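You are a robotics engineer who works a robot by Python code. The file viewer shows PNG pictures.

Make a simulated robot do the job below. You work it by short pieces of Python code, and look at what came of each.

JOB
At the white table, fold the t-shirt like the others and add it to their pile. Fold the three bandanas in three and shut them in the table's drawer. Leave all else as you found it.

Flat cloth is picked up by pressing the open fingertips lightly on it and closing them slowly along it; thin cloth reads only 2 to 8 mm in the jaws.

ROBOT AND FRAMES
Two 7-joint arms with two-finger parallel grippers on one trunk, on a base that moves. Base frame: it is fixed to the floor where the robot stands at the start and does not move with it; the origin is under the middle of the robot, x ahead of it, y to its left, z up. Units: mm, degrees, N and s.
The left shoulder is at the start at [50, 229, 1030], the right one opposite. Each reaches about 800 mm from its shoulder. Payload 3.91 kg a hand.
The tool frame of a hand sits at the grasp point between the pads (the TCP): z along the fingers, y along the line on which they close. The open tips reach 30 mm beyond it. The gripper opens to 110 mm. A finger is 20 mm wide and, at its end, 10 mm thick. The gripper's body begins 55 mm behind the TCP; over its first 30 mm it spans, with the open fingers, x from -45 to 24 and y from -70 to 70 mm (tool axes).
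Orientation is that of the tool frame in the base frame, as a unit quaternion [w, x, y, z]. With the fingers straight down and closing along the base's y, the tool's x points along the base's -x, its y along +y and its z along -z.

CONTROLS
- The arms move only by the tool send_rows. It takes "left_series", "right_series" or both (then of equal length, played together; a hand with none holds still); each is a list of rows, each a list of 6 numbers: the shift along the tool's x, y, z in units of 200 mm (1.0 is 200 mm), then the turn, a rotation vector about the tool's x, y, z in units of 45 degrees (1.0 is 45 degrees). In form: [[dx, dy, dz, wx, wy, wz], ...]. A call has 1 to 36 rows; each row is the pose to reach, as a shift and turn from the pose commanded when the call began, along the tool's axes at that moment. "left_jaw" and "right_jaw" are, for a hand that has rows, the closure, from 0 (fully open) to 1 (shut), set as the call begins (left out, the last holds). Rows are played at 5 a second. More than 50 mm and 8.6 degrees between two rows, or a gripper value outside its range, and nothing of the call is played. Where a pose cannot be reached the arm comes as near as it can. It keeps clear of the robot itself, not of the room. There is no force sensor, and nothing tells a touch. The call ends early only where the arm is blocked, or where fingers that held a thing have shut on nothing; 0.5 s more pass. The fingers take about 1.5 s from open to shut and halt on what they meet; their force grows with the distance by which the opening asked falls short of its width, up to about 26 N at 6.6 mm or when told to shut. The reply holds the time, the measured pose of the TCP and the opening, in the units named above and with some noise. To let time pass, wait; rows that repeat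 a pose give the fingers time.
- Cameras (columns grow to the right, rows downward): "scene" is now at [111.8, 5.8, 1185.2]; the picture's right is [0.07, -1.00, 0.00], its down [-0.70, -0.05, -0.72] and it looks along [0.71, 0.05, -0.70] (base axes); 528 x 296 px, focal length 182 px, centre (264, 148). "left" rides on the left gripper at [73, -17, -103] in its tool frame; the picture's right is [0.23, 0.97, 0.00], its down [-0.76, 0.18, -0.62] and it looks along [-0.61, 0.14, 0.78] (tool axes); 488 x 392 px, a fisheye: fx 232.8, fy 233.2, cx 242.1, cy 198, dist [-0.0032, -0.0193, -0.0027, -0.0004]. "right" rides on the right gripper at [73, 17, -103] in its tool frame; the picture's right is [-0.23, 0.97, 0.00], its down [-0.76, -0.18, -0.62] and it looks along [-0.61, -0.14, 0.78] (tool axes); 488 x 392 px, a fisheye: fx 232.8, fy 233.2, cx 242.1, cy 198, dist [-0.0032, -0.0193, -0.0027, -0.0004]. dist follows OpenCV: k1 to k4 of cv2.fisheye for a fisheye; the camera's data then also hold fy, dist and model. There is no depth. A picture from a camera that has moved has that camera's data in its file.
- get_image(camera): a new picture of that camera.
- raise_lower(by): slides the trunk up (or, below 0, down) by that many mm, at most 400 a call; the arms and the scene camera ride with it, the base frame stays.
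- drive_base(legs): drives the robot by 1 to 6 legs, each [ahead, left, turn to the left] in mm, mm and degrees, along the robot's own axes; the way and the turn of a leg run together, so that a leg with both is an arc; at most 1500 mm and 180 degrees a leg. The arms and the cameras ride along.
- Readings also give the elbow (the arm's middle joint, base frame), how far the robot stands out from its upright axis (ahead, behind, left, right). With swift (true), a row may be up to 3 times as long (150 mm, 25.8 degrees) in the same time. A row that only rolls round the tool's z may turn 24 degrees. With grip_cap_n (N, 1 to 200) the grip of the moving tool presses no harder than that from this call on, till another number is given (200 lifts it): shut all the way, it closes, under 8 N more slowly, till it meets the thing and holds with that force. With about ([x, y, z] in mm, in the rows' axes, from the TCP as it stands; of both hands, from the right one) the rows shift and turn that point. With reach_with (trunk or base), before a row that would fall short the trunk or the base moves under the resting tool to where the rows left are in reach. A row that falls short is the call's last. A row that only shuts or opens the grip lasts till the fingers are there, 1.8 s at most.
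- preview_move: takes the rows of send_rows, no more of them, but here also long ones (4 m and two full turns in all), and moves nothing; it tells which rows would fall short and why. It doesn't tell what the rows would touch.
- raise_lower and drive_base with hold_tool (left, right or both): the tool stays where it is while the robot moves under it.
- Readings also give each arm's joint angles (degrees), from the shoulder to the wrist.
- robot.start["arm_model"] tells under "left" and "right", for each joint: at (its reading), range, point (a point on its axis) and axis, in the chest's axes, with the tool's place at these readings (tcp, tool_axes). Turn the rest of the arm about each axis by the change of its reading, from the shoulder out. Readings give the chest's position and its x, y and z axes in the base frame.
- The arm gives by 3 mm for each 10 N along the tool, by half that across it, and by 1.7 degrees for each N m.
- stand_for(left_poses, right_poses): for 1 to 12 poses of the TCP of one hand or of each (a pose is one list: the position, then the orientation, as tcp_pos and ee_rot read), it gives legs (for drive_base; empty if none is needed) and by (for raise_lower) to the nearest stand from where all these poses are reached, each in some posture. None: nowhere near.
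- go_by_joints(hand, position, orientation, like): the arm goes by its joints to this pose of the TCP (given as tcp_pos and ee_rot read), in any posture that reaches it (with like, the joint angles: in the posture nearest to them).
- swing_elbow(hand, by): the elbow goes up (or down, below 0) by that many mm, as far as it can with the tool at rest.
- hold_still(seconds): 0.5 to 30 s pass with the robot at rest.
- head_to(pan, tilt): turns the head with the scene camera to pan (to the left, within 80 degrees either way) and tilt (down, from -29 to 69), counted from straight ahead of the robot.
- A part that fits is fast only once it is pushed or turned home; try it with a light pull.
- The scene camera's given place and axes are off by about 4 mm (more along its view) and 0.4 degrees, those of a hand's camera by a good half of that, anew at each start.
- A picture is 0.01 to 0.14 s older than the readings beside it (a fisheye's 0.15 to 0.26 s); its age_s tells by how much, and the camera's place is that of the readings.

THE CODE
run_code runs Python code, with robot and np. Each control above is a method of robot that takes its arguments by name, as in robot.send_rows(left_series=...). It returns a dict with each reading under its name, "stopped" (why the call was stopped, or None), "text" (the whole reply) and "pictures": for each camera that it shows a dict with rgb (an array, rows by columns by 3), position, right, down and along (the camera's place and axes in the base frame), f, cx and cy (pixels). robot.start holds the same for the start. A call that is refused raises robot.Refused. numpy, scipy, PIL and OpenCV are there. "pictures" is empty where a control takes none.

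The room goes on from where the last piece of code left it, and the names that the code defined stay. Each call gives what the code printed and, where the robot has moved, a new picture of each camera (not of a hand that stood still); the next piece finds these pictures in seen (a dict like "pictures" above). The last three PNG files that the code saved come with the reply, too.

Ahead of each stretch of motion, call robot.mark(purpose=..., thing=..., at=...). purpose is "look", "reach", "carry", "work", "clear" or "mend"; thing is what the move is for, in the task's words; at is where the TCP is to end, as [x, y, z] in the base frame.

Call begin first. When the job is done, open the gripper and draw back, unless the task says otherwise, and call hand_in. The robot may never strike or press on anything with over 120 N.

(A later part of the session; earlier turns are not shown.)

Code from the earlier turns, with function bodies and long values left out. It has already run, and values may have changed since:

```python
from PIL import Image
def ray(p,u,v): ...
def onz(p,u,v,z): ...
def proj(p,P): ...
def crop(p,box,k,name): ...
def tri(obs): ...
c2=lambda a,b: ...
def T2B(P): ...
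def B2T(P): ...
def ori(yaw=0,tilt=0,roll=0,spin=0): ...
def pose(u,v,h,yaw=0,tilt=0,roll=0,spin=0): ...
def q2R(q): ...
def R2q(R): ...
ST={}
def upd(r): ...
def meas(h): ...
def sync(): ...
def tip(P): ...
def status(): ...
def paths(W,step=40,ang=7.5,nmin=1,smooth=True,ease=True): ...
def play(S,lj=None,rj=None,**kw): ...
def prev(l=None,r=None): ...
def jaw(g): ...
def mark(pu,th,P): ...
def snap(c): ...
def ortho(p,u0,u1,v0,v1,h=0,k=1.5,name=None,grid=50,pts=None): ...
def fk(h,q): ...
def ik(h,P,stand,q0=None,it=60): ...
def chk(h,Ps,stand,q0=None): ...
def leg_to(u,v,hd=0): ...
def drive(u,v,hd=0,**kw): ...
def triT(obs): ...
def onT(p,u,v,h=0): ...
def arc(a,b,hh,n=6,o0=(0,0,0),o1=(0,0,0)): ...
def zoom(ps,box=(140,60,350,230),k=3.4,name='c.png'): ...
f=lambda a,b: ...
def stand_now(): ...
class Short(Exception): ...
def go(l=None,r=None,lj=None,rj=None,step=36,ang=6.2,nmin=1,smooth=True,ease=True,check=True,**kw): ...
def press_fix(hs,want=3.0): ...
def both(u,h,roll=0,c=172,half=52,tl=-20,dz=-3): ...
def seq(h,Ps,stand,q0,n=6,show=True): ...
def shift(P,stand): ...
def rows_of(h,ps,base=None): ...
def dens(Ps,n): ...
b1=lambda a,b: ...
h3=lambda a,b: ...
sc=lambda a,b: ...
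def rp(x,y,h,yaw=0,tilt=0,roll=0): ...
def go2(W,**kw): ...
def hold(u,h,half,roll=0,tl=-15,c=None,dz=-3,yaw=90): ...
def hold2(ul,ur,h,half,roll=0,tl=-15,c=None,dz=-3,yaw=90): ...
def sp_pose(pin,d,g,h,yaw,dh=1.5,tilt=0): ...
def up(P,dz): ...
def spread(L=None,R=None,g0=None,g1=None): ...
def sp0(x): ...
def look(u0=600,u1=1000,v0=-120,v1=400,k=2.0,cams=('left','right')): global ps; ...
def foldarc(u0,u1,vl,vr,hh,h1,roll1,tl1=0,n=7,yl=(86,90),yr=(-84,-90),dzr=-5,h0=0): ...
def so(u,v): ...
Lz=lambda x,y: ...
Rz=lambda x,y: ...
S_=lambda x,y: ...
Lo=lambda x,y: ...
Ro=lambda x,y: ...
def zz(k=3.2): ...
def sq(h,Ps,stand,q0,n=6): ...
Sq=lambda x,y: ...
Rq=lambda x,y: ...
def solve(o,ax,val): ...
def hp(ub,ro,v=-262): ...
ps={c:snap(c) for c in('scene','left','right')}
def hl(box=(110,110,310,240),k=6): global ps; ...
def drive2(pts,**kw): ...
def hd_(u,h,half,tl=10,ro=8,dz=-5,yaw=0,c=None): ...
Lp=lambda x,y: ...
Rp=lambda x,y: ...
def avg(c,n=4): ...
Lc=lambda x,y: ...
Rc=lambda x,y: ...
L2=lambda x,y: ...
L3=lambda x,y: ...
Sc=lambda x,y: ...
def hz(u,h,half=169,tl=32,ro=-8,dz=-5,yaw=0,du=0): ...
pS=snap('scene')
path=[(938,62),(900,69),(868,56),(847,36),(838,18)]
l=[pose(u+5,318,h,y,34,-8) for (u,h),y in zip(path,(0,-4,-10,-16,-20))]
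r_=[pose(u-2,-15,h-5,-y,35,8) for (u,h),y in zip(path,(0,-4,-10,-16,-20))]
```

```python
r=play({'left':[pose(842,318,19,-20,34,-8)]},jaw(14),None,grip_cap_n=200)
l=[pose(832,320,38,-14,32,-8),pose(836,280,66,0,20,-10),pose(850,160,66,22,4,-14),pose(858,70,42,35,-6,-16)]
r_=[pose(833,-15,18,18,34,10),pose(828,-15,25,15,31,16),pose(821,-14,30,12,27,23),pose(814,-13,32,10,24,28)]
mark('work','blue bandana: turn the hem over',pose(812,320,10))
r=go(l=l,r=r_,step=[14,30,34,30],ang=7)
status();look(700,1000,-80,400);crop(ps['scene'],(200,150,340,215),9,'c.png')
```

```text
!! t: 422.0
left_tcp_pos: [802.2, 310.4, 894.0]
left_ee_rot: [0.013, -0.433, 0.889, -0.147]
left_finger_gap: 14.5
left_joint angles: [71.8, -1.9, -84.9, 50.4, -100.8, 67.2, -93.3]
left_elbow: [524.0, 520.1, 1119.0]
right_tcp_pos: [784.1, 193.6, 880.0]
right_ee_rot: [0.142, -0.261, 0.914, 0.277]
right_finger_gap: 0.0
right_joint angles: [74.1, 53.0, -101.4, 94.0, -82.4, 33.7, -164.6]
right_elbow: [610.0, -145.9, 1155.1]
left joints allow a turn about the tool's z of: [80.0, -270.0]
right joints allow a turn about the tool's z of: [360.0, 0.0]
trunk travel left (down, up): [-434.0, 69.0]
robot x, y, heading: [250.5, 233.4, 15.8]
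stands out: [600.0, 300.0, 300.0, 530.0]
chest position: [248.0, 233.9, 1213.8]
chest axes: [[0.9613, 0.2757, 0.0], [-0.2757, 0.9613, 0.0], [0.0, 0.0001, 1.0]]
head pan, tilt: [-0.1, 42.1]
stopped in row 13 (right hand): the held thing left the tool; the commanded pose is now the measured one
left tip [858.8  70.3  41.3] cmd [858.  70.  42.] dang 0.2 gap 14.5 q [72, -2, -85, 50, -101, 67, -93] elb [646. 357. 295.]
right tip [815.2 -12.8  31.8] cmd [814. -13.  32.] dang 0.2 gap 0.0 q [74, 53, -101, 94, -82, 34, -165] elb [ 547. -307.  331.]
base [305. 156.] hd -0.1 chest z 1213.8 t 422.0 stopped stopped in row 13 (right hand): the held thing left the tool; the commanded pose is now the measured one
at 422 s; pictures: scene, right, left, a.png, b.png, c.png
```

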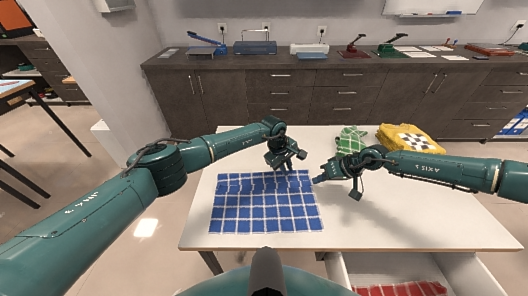

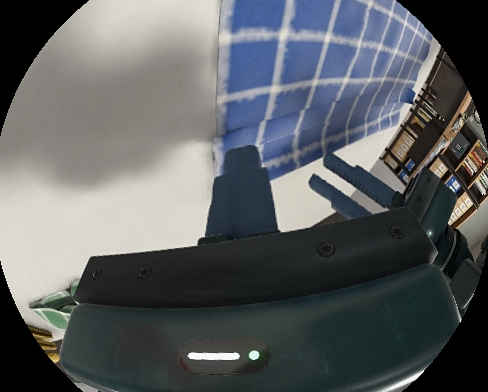

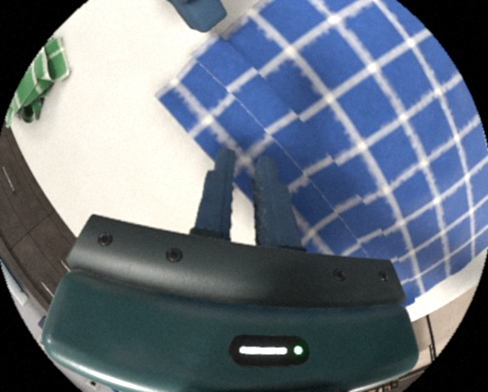

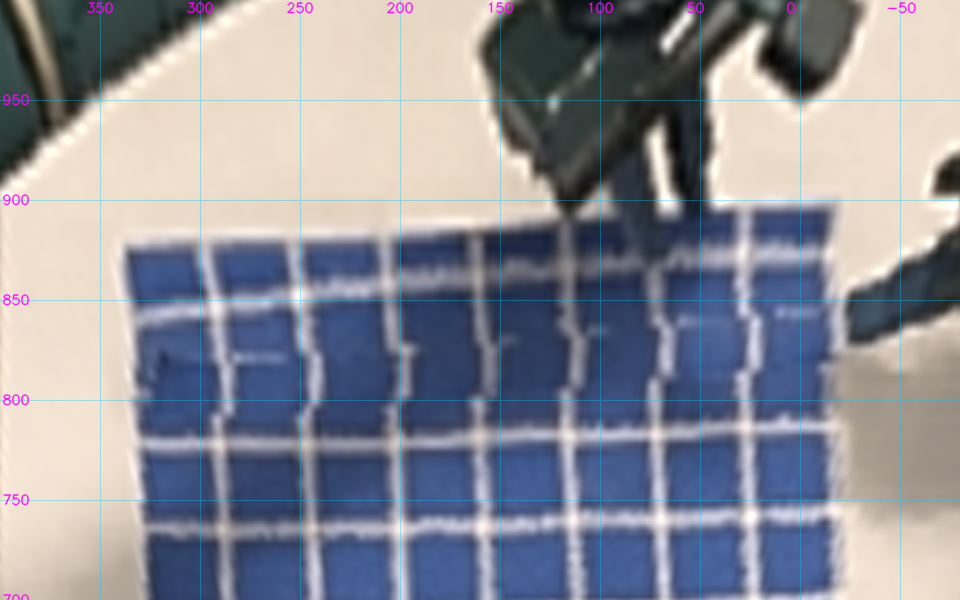

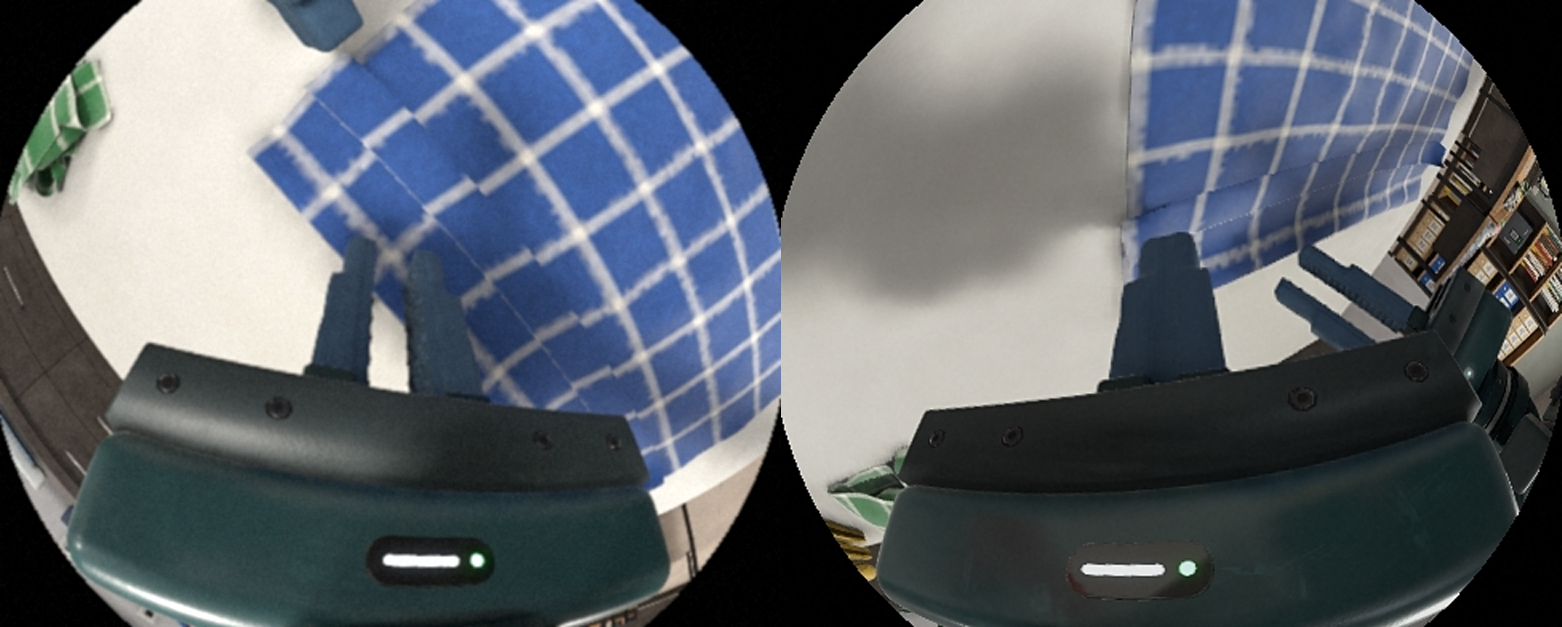

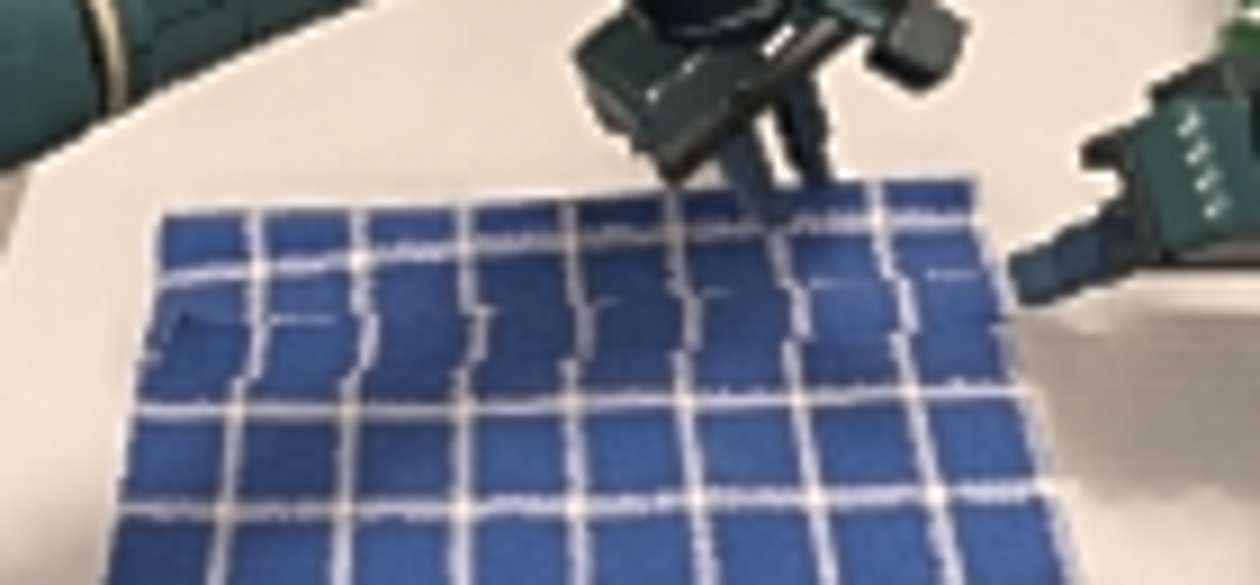

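```python
sync()
R=dict(pin=(872,3),d=(-1,0),h=-5.5,yaw=-90,dh=0.8,g0=25,g1=78)
l=[pose(850,120,70,35,0,-10),pose(790,230,75,20,14,-6),pose(715,300,70,5,26,-4),pose(660,318,55,0,32,0)]
r_=[pose(822,-14,40,-8,20,22),pose(838,-8,42,-45,10,10),pose(850,0,34,-78,2,2),up(sp0(R),22)]
mark('mend','blue bandana: turn the hem over',sp0(R))
r=go(l=l,r=r_,rj=jaw(25),lj=jaw(40),grip_cap_n=200,step=34,ang=7.5)
ortho(snap('right'),770,920,-50,100,-2,6,'c.png',grid=20)
r=go(r=[sp0(R)],step=9)
status();look(700,1000,-80,400)
```

```text
left tip [659.8 317.4  55.4] cmd [660. 318.  55.] dang 0.2 gap 40.6 q [73, 49, -111, 139, -156, 82, -78] elb [556. 609. 318.]
right tip [854.    3.   -3.6] cmd [854.5   3.   -5.1] dang 0.1 gap 25.0 q [75, 23, -97, 63, -96, 73, -48] elb [ 634. -175.  309.]
base [305. 156.] hd -0.1 chest z 1212.9 t 427.1 stopped None
at 427 s; pictures: scene, right, left, c.png, a.png, b.png
```

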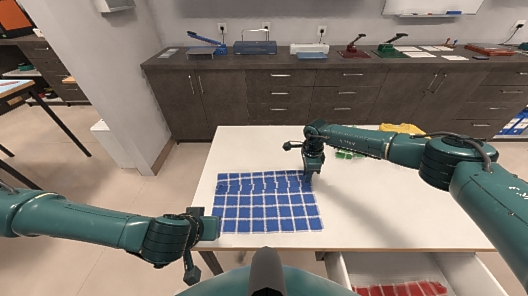

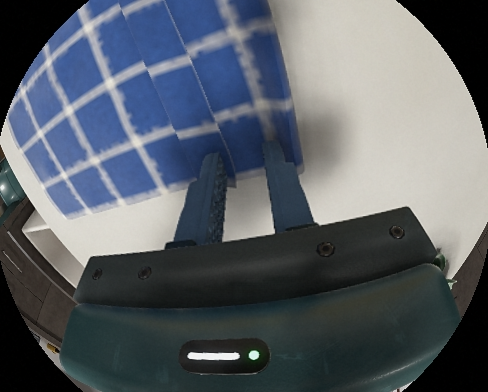

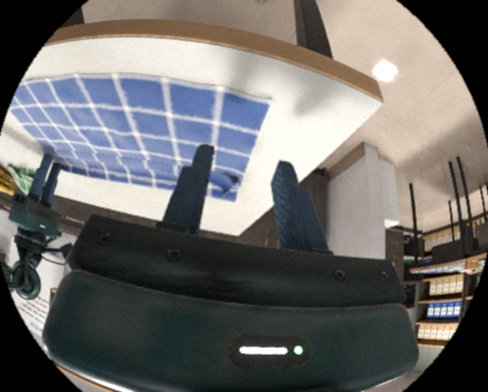

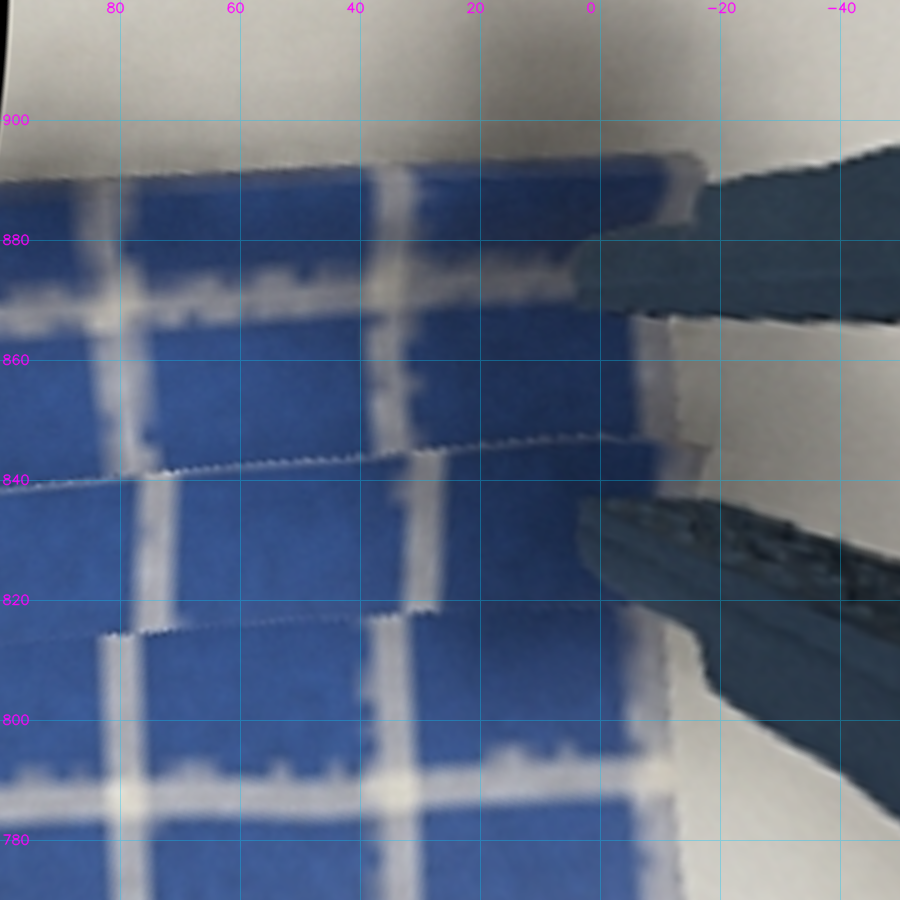

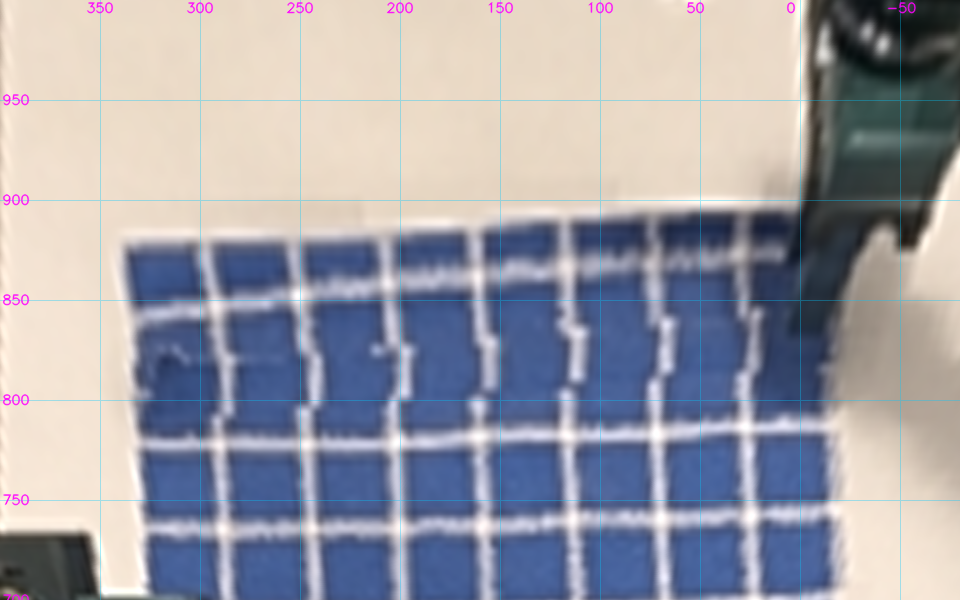

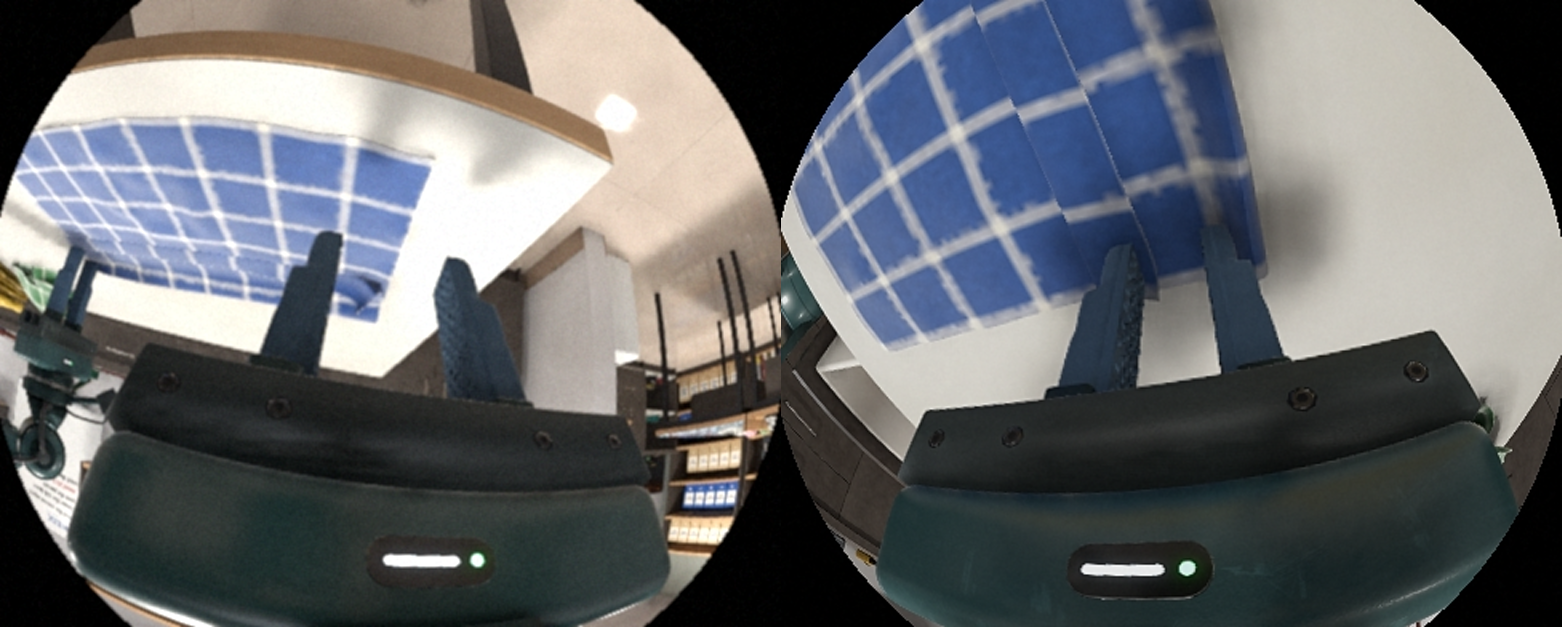

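```python
R.update(h=-6.5,g1=88,dh=0.6)
r=spread(None,R)
status();look(700,1000,-80,400);crop(ps['scene'],(200,150,340,215),9,'c.png')
```

```text
left tip [659.7 317.4  55.2] cmd [660. 318.  55.] dang 0.2 gap 40.6 q [73, 49, -111, 139, -156, 82, -78] elb [556. 609. 318.]
right tip [823.6   3.4  -4.5] cmd [823.    3.   -6.2] dang 0.5 gap 88.4 q [75, 28, -98, 75, -100, 72, -41] elb [ 625. -201.  312.]
base [305. 156.] hd -0.1 chest z 1212.9 t 428.2 stopped None
at 428 s; pictures: scene, right, a.png, b.png, c.png
```

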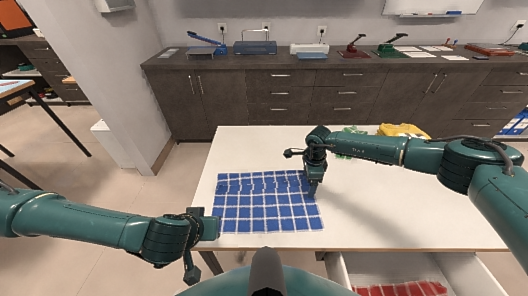

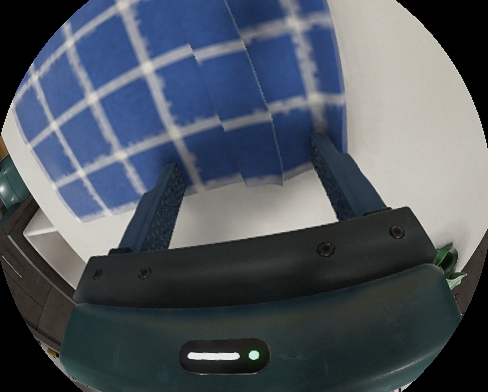

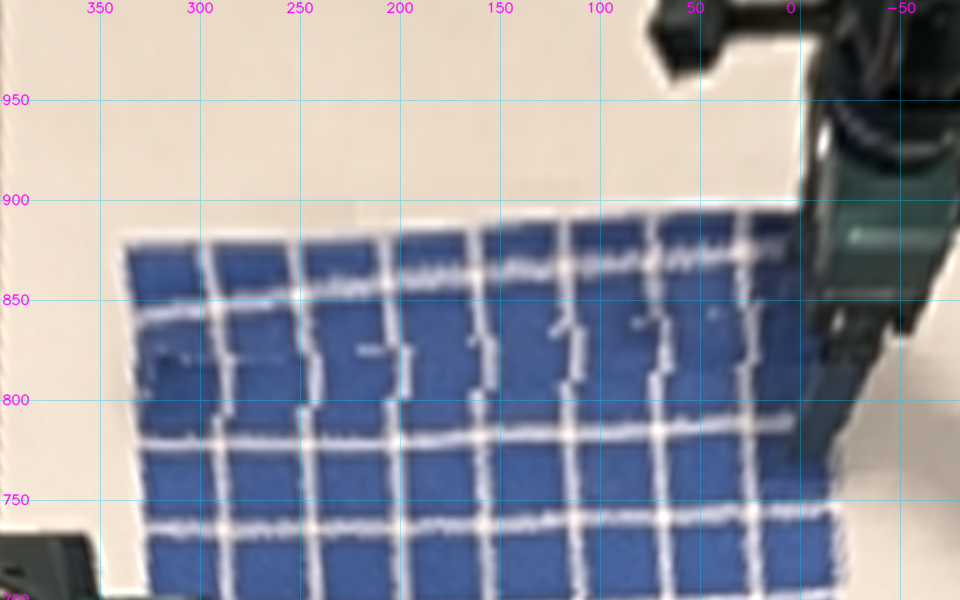

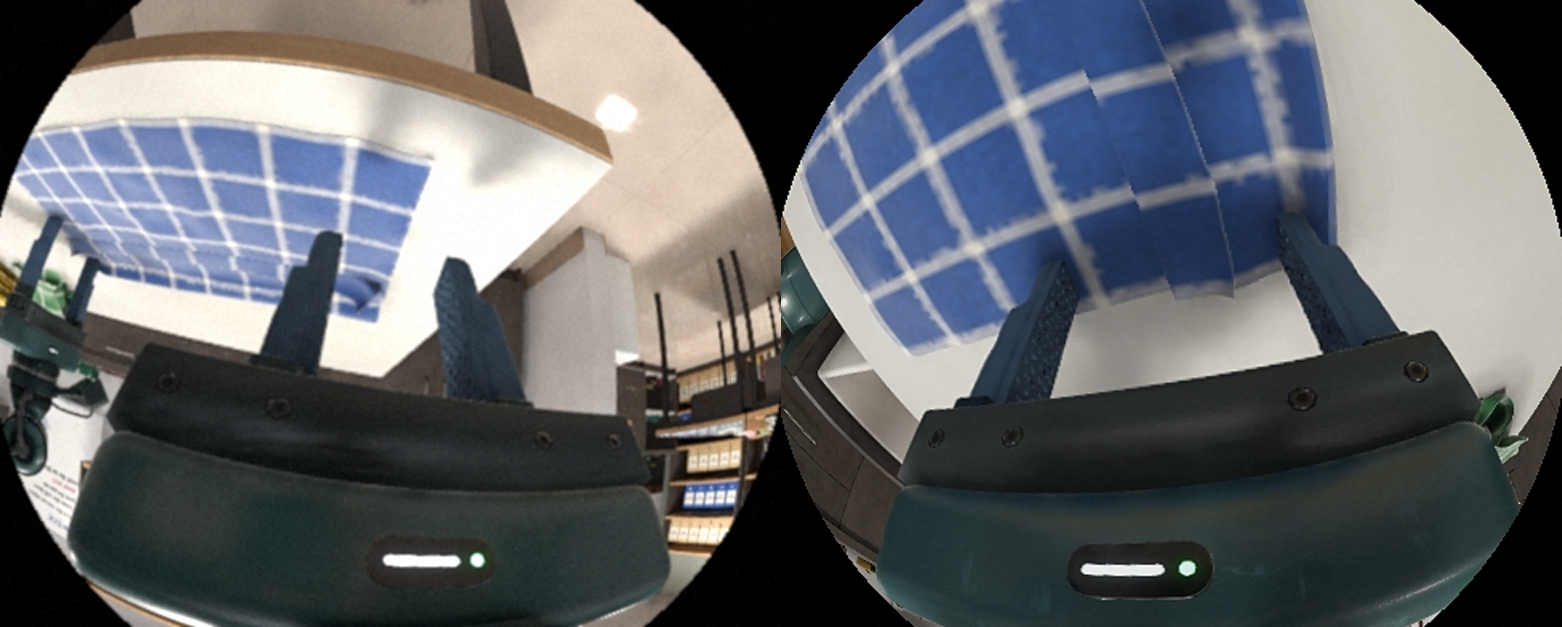

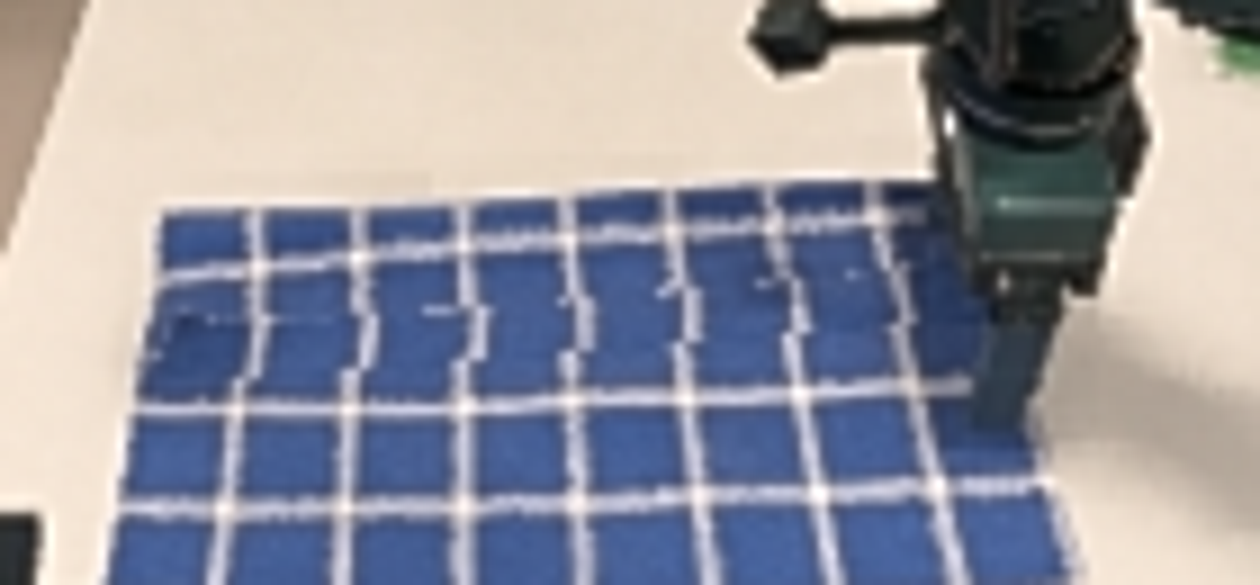

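```python
import inspect
status()
look(600,1000,-80,400)
```

```text
left tip [659.7 317.4  55.2] cmd [660. 318.  55.] dang 0.2 gap 40.6 q [73, 49, -111, 139, -156, 82, -78] elb [556. 609. 318.]
right tip [823.6   3.4  -4.5] cmd [823.    3.   -6.2] dang 0.5 gap 88.4 q [75, 28, -98, 75, -100, 72, -41] elb [ 625. -201.  312.]
base [305. 156.] hd -0.1 chest z 1212.9 t 428.2 stopped None
at 428 s; pictures: a.png, b.png
```

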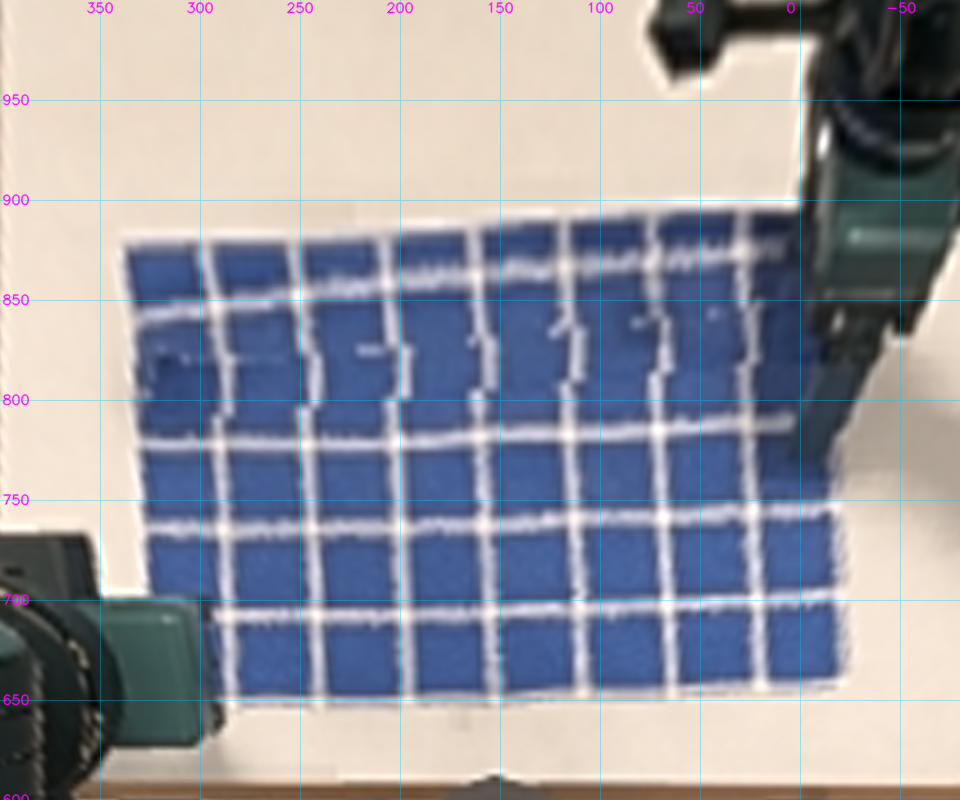

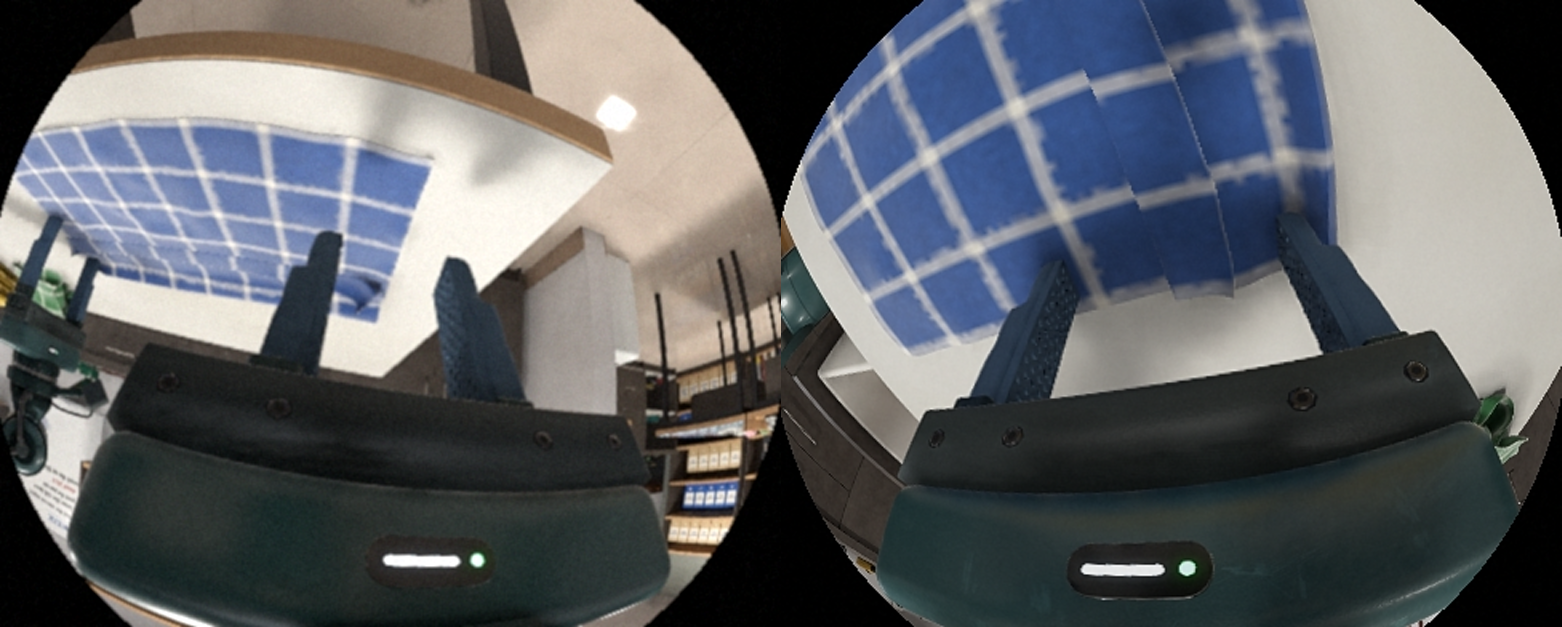

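```python
ortho(ps['right'],780,930,-50,110,2,5.0,'a.png')
ortho(ps['left'],620,930,220,380,1,3.0,'b.png')
Lw=[pose(862,308,40,90,0,0),pose(862,308,1,90,0,0),pose(840,308,60,90,0,-8),pose(778,308,110,90,0,-20),pose(730,308,75,90,0,-32),pose(662,308,14,90,0,-42)]
Rw=[pose(880,8,40,-90,0,0),pose(880,8,-4,-90,0,0),pose(855,8,60,-90,0,8),pose(788,8,105,-90,0,20),pose(738,8,70,-90,0,32),pose(670,8,9,-90,0,42)]
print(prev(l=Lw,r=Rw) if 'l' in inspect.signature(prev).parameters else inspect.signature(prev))
```

```text
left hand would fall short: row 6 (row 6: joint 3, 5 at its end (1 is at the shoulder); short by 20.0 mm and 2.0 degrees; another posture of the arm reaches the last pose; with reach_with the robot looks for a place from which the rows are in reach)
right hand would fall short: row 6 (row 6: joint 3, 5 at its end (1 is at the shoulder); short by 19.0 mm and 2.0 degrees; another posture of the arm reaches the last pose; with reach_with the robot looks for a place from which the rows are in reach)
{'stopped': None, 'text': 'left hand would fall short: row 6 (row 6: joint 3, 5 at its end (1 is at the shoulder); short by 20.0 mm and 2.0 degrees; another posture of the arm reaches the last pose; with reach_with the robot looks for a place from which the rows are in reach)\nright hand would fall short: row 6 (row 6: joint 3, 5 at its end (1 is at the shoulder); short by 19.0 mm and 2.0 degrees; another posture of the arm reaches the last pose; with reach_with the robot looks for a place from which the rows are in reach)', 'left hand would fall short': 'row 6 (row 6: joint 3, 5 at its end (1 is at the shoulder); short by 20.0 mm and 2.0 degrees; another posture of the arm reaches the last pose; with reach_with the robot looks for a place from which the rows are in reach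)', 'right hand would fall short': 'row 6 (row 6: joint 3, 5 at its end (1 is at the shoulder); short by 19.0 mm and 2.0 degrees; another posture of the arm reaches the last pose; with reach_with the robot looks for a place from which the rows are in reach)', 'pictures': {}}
at 428 s; pictures: scene, a.png, b.png
```

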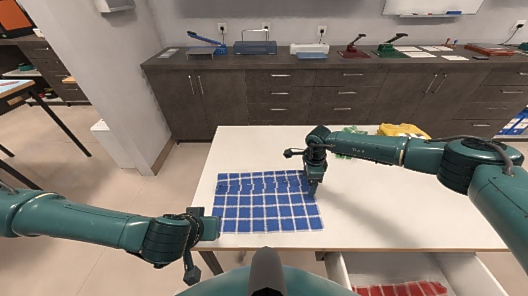

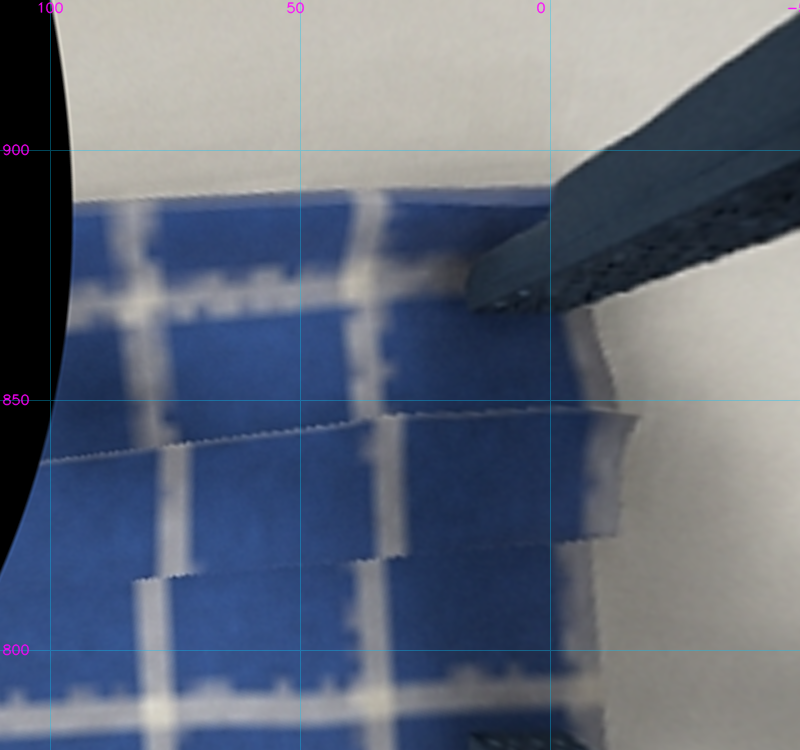

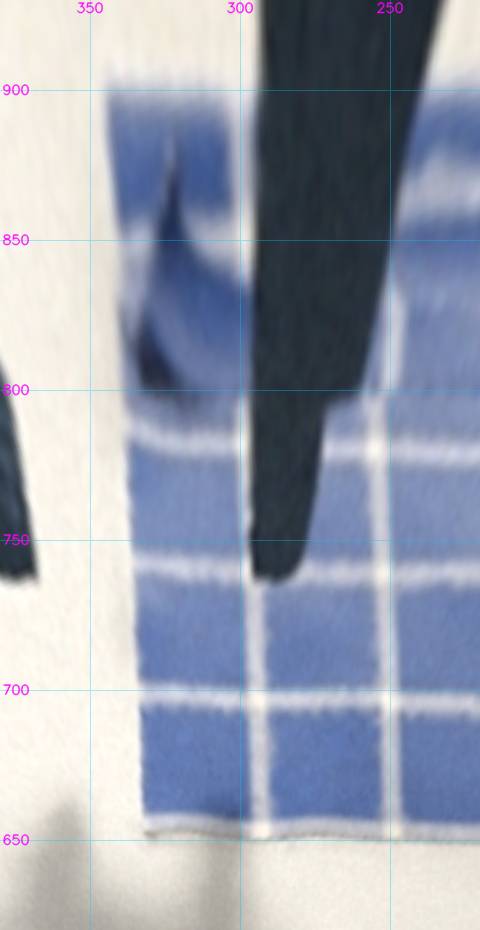

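```python
qL=ST['left_joint angles'];qR=ST['right_joint angles']
print([ (j['range']) for j in robot.start['arm_model']['left']['joints']] if 'joints' in robot.start['arm_model']['left'] else robot.start['arm_model']['left'].keys())
def test(tl,ro,ue=662,yw=90):
    Lw=[pose(780,308,70,45,10,0),pose(862,308,40,90,0,0),pose(862,308,1,90,0,0),pose(840,308,60,90,tl*.3,-ro*.2),pose(778,308,110,90,tl*.6,-ro*.5),pose(730,308,75,yw,tl,-ro*.8),pose(ue,308,14,yw,tl,-ro)]
    Rw=[pose(830,8,40,-90,0,0),pose(880,8,40,-90,0,0),pose(880,8,-4,-90,0,0),pose(855,8,60,-90,tl*.3,ro*.2),pose(788,8,105,-90,tl*.6,ro*.5),pose(738,8,70,-yw,tl,ro*.8),pose(ue+8,8,9,-yw,tl,ro)]
    t=robot.preview_move(left_series=rows_of('left',Lw),right_series=rows_of('right',Rw))
    print(tl,ro,ue,yw,t['text'][:330].replace('\n',' | '))
for tl in (0,-15,-30):
    for ro in (30,40): test(tl,ro)
test(0,40,710)
```

```text
dict_keys(['at', 'range', 'point', 'axis', 'slides', 'tcp', 'tool_axes'])
0 30 662 90 every row is in reach
0 40 662 90 left hand would fall short: row 7 (row 7: joint 3, 5 at its end (1 is at the shoulder); short by 11.0 mm and 1.0 degrees; another posture of the arm reaches the last pose; with reach_with the robot looks for a place from which the rows are in reach) | right hand would fall short: row 7 (row 7: joint 3, 5 at its end (1 is at the sh
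-15 30 662 90 every row is in reach
-15 40 662 90 left hand would fall short: row 7 (row 7: joint 5 at its end (1 is at the shoulder); short by 46.0 mm and 4.0 degrees; another posture of the arm reaches the last pose; with reach_with the robot looks for a place from which the rows are in reach) | right hand would fall short: row 7 (row 7: joint 5 at its end (1 is at the shoulder
-30 30 662 90 every row is in reach
-30 40 662 90 every row is in reach
0 40 710 90 every row is in reach
at 428 s; pictures: scene
```

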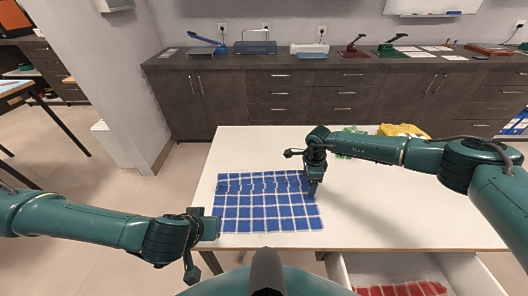

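```python
print(robot.start['arm_model']['left']['range'])
def test2(su,tl,ro):
    st=(su,156,0,1213)
    Lw=[pose(780,308,70,45,10,0),pose(862,308,40,90,0,0),pose(862,308,1,90,0,0),pose(778,308,110,90,tl*.6,-ro*.5),pose(662,308,14,90,tl,-ro),pose(615,308,30,90,tl,-ro)]
    Rw=[pose(830,8,40,-90,0,0),pose(880,8,40,-90,0,0),pose(880,8,-4,-90,0,0),pose(788,8,105,-90,tl*.6,ro*.5),pose(670,8,9,-90,tl,ro),pose(620,8,25,-90,tl,ro)]
    print(su,tl,ro)
    for h,W,q in(('left',Lw,qL),('right',Rw,qR)):
        for e,q_,w in sq(h,W,st,q)[2:]: print('  ',h,round(e,1),np.round(q_).astype(int).tolist())
test2(260,0,40);test2(260,-20,40);test2(305,-25,40)
```

```text
[[-66.0, 170.0], [-23.0, 147.0], [-147.0, 147.0], [2.0, 144.0], [-164.0, 164.0], [-115.0, 115.0], [-172.0, 172.0]]
260 0 40
   left 0.1 [71, 14, -85, 43, -103, 77, -60]
   left 0.2 [77, 40, -87, 104, -119, 79, -24]
   left 6.5 [95, 25, -144, 127, -161, 71, 43]
   left 9.4 [94, 24, -144, 136, -161, 81, 47]
   right 0.2 [74, 6, -94, 29, -93, 73, -67]
   right 0.1 [86, 38, -99, 101, -114, 71, -21]
   right 5.3 [94, 24, -144, 125, -161, 70, 44]
   right 8.6 [93, 23, -144, 135, -161, 80, 48]
260 -20 40
   left 0.1 [71, 14, -85, 43, -103, 77, -60]
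   left 0.3 [72, 46, -81, 105, -115, 69, -27]
   left 13.0 [-15, 22, -14, 128, -161, 62, -59]
   left 14.2 [-29, 0, -2, 137, -161, 67, -83]
   right 0.2 [74, 6, -94, 29, -93, 73, -67]
   right 0.1 [82, 45, -94, 103, -110, 61, -25]
   right 14.3 [-13, 25, -17, 126, -161, 61, -56]
   right 15.6 [-28, 1, -2, 135, -161, 66, -83]
305 -25 40
   left 0.1 [69, 23, -85, 64, -106, 78, -49]
   left 0.0 [68, 52, -79, 116, -117, 68, -23]
   left 0.5 [-28, 9, -6, 134, -161, 61, -72]
   left 3.3 [-38, 6, -4, 141, -161, 59, -76]
   right 0.1 [75, 19, -96, 55, -96, 73, -52]
   right 0.1 [80, 51, -94, 113, -114, 60, -20]
   right 0.7 [-27, 2, -3, 132, -161, 63, -79]
   right 0.4 [-38, 0, -2, 140, -161, 61, -83]
at 428 s; pictures: none, as the robot has not moved
```

```python
test2(265,0,32);test2(265,12,36);test2(305,12,36);test2(305,0,30)
```

```text
265 0 32
   left 0.1 [71, 15, -85, 46, -103, 77, -58]
   left 0.0 [77, 39, -86, 102, -115, 81, -26]
   left 0.0 [59, 47, -99, 127, -159, 78, 2]
   left 0.3 [68, 47, -112, 136, -161, 83, 13]
   right 0.2 [74, 8, -94, 33, -93, 73, -64]
   right 0.0 [86, 37, -98, 99, -109, 73, -24]
   right 0.0 [70, 43, -111, 125, -157, 74, 10]
   right 0.2 [69, 45, -113, 135, -161, 82, 14]
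265 12 36
   left 0.1 [71, 15, -85, 46, -103, 77, -58]
   left 0.1 [79, 36, -89, 102, -119, 86, -23]
   left 0.5 [66, 37, -110, 125, -161, 91, 7]
   left 0.2 [70, 36, -117, 134, -161, 98, 15]
   right 0.2 [74, 8, -94, 33, -93, 73, -64]
   right 0.0 [88, 33, -102, 99, -113, 78, -20]
   right 0.0 [74, 33, -119, 123, -157, 87, 13]
   right 0.2 [73, 33, -120, 132, -159, 96, 18]
305 12 36
   left 0.1 [69, 23, -85, 64, -106, 78, -49]
   left 0.0 [77, 39, -88, 111, -121, 89, -18]
   left 0.1 [71, 34, -121, 131, -161, 94, 18]
   left 0.2 [72, 30, -126, 139, -161, 103, 26]
   right 0.1 [75, 19, -96, 55, -96, 73, -52]
   right 0.0 [88, 36, -101, 109, -116, 81, -14]
   right 0.0 [71, 33, -121, 128, -160, 93, 18]
   right 0.2 [72, 30, -125, 137, -161, 102, 25]
305 0 30
   left 0.1 [69, 23, -85, 64, -106, 78, -49]
   left 0.0 [75, 42, -84, 111, -116, 84, -21]
   left 0.1 [57, 48, -101, 133, -161, 82, 5]
   left 2.9 [74, 42, -123, 141, -161, 85, 23]
   right 0.1 [75, 19, -96, 55, -96, 73, -52]
   right 0.0 [86, 41, -98, 108, -111, 76, -19]
   right 0.0 [68, 44, -113, 131, -158, 78, 13]
   right 0.2 [74, 42, -123, 140, -161, 85, 23]
at 428 s; pictures: none, as the robot has not moved
```

```python
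mark('reach','blue bandana',pose(866,308,1,90))
Lw=[pose(690,316,62,12,27,0),pose(790,311,62,55,10,0),pose(864,308,34,88,0,0)]
Rw=[pose(824,3,22,-90,0,0),pose(850,8,34,-89,0,0),pose(880,14,30,-87,0,0)]
r=go(Lw,Rw,lj=jaw(28),ang=7.5)
status()
look(600,1000,-80,400)
a=ortho(ps['left'],780,930,230,370,2,4.5);b=ortho(ps['right'],780,930,-40,100,-2,4.5)
Image.fromarray(np.hstack([a,b])).save('c.png')
```

```text
left tip [863.8 308.   33.5] cmd [864. 308.  34.] dang 0.2 gap 28.6 q [71, 23, -82, 65, -106, 83, -51] elb [629. 491. 295.]
right tip [879.3  14.1  29.9] cmd [880.  14.  30.] dang 0.3 gap 88.3 q [78, 20, -95, 58, -95, 76, -53] elb [ 645. -158.  324.]
base [305. 156.] hd -0.1 chest z 1212.9 t 431.8 stopped None
at 432 s; pictures: scene, right, left, a.png, b.png, c.png
```

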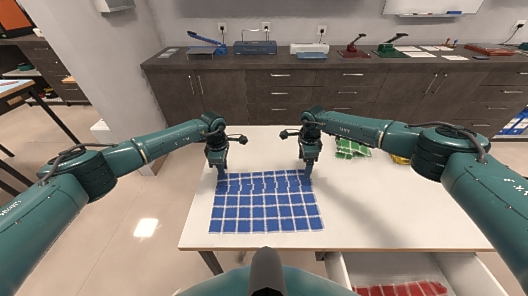

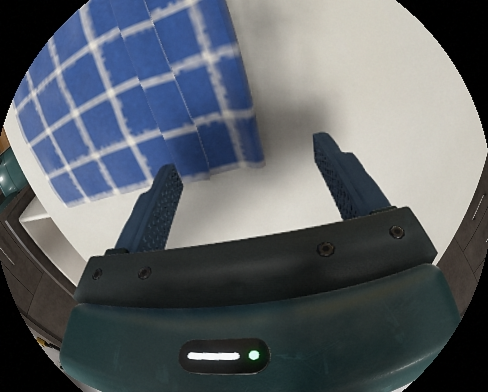

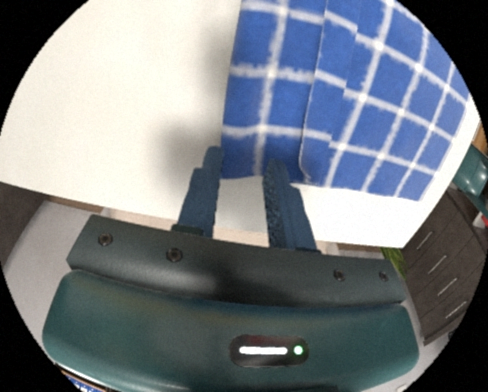

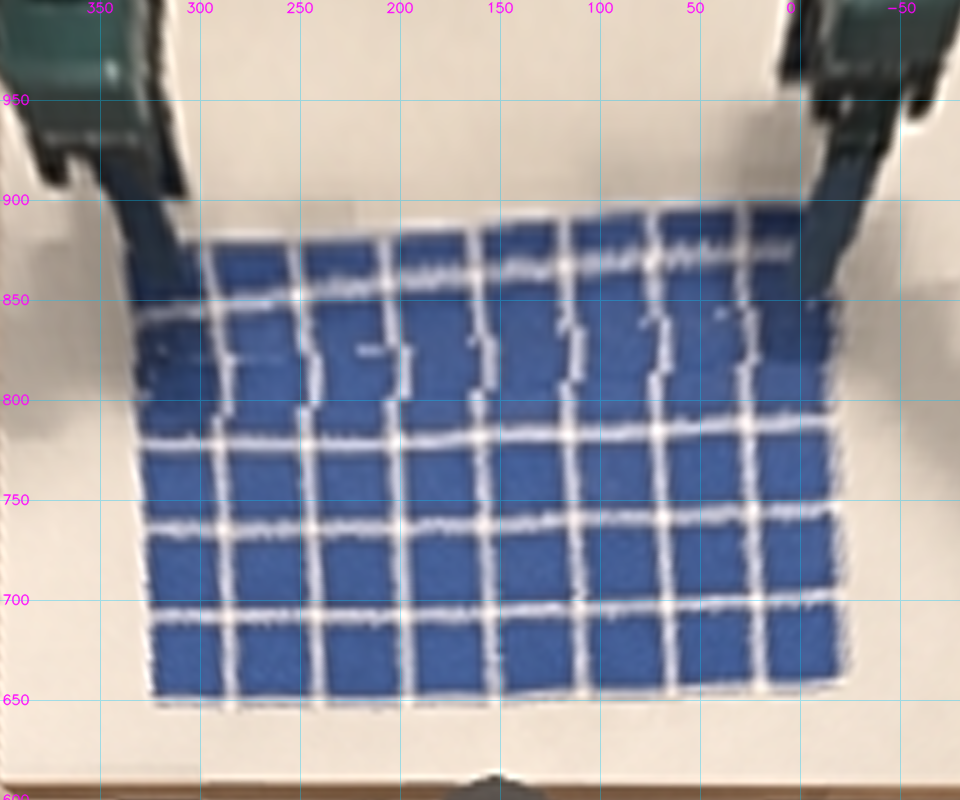

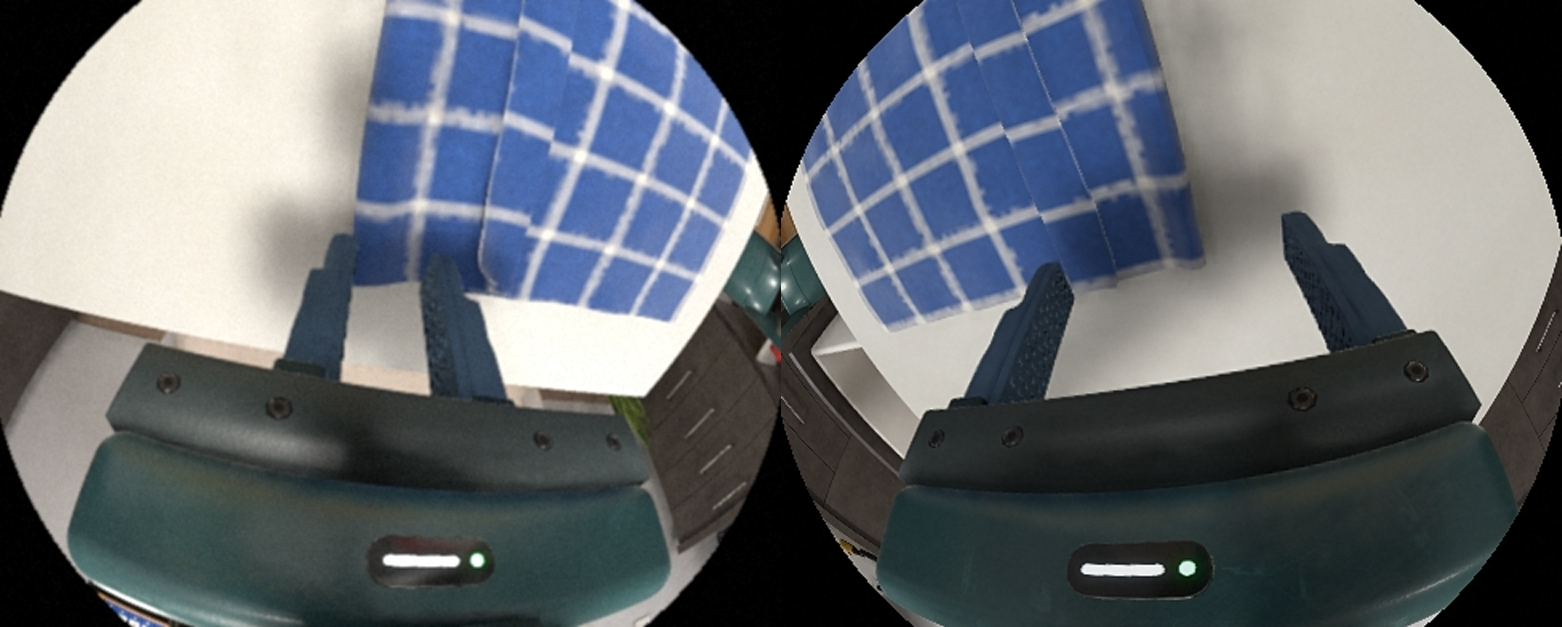

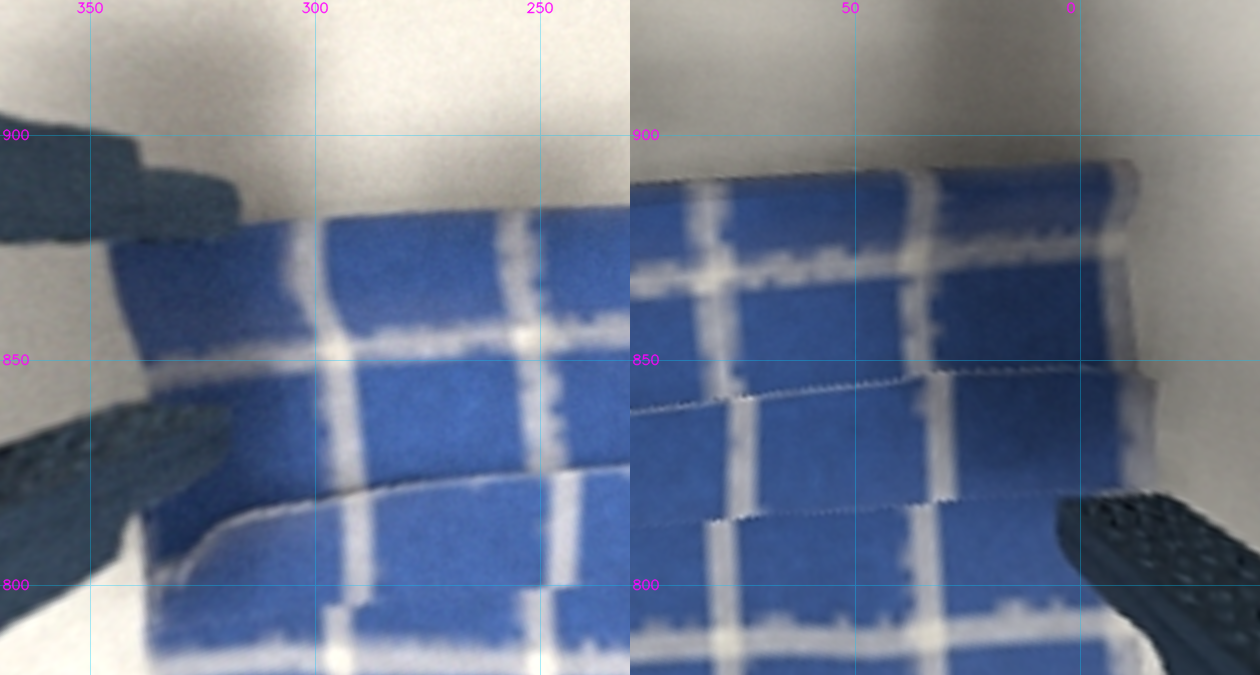

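```python
mark('reach','blue bandana',pose(868,314,0,92))
Lw=[pose(868,314,14,92,0,0),pose(868,314,-0.5,92,0,0)]
Rw=[pose(882,15,12,-87,0,0),pose(882,15,-6.8,-87,0,0)]
r=go(Lw,Rw,lj=jaw(28),rj=jaw(28),nmin=6,step=[5,10])
status()
hl()
```

```text
left tip [868.2 313.9   3.5] cmd [868.  314.   -0.5] dang 0.4 gap 28.6 q [68, 22, -82, 60, -107, 80, -50] elb [628. 481. 282.]
right tip [881.   14.5  -5.6] cmd [882.   15.   -6.8] dang 0.3 gap 28.1 q [74, 17, -96, 52, -96, 73, -56] elb [ 644. -143.  305.]
base [305. 156.] hd -0.1 chest z 1213.3 t 433.5 stopped None
at 434 s; pictures: scene, right, left, b.png, c.png
```

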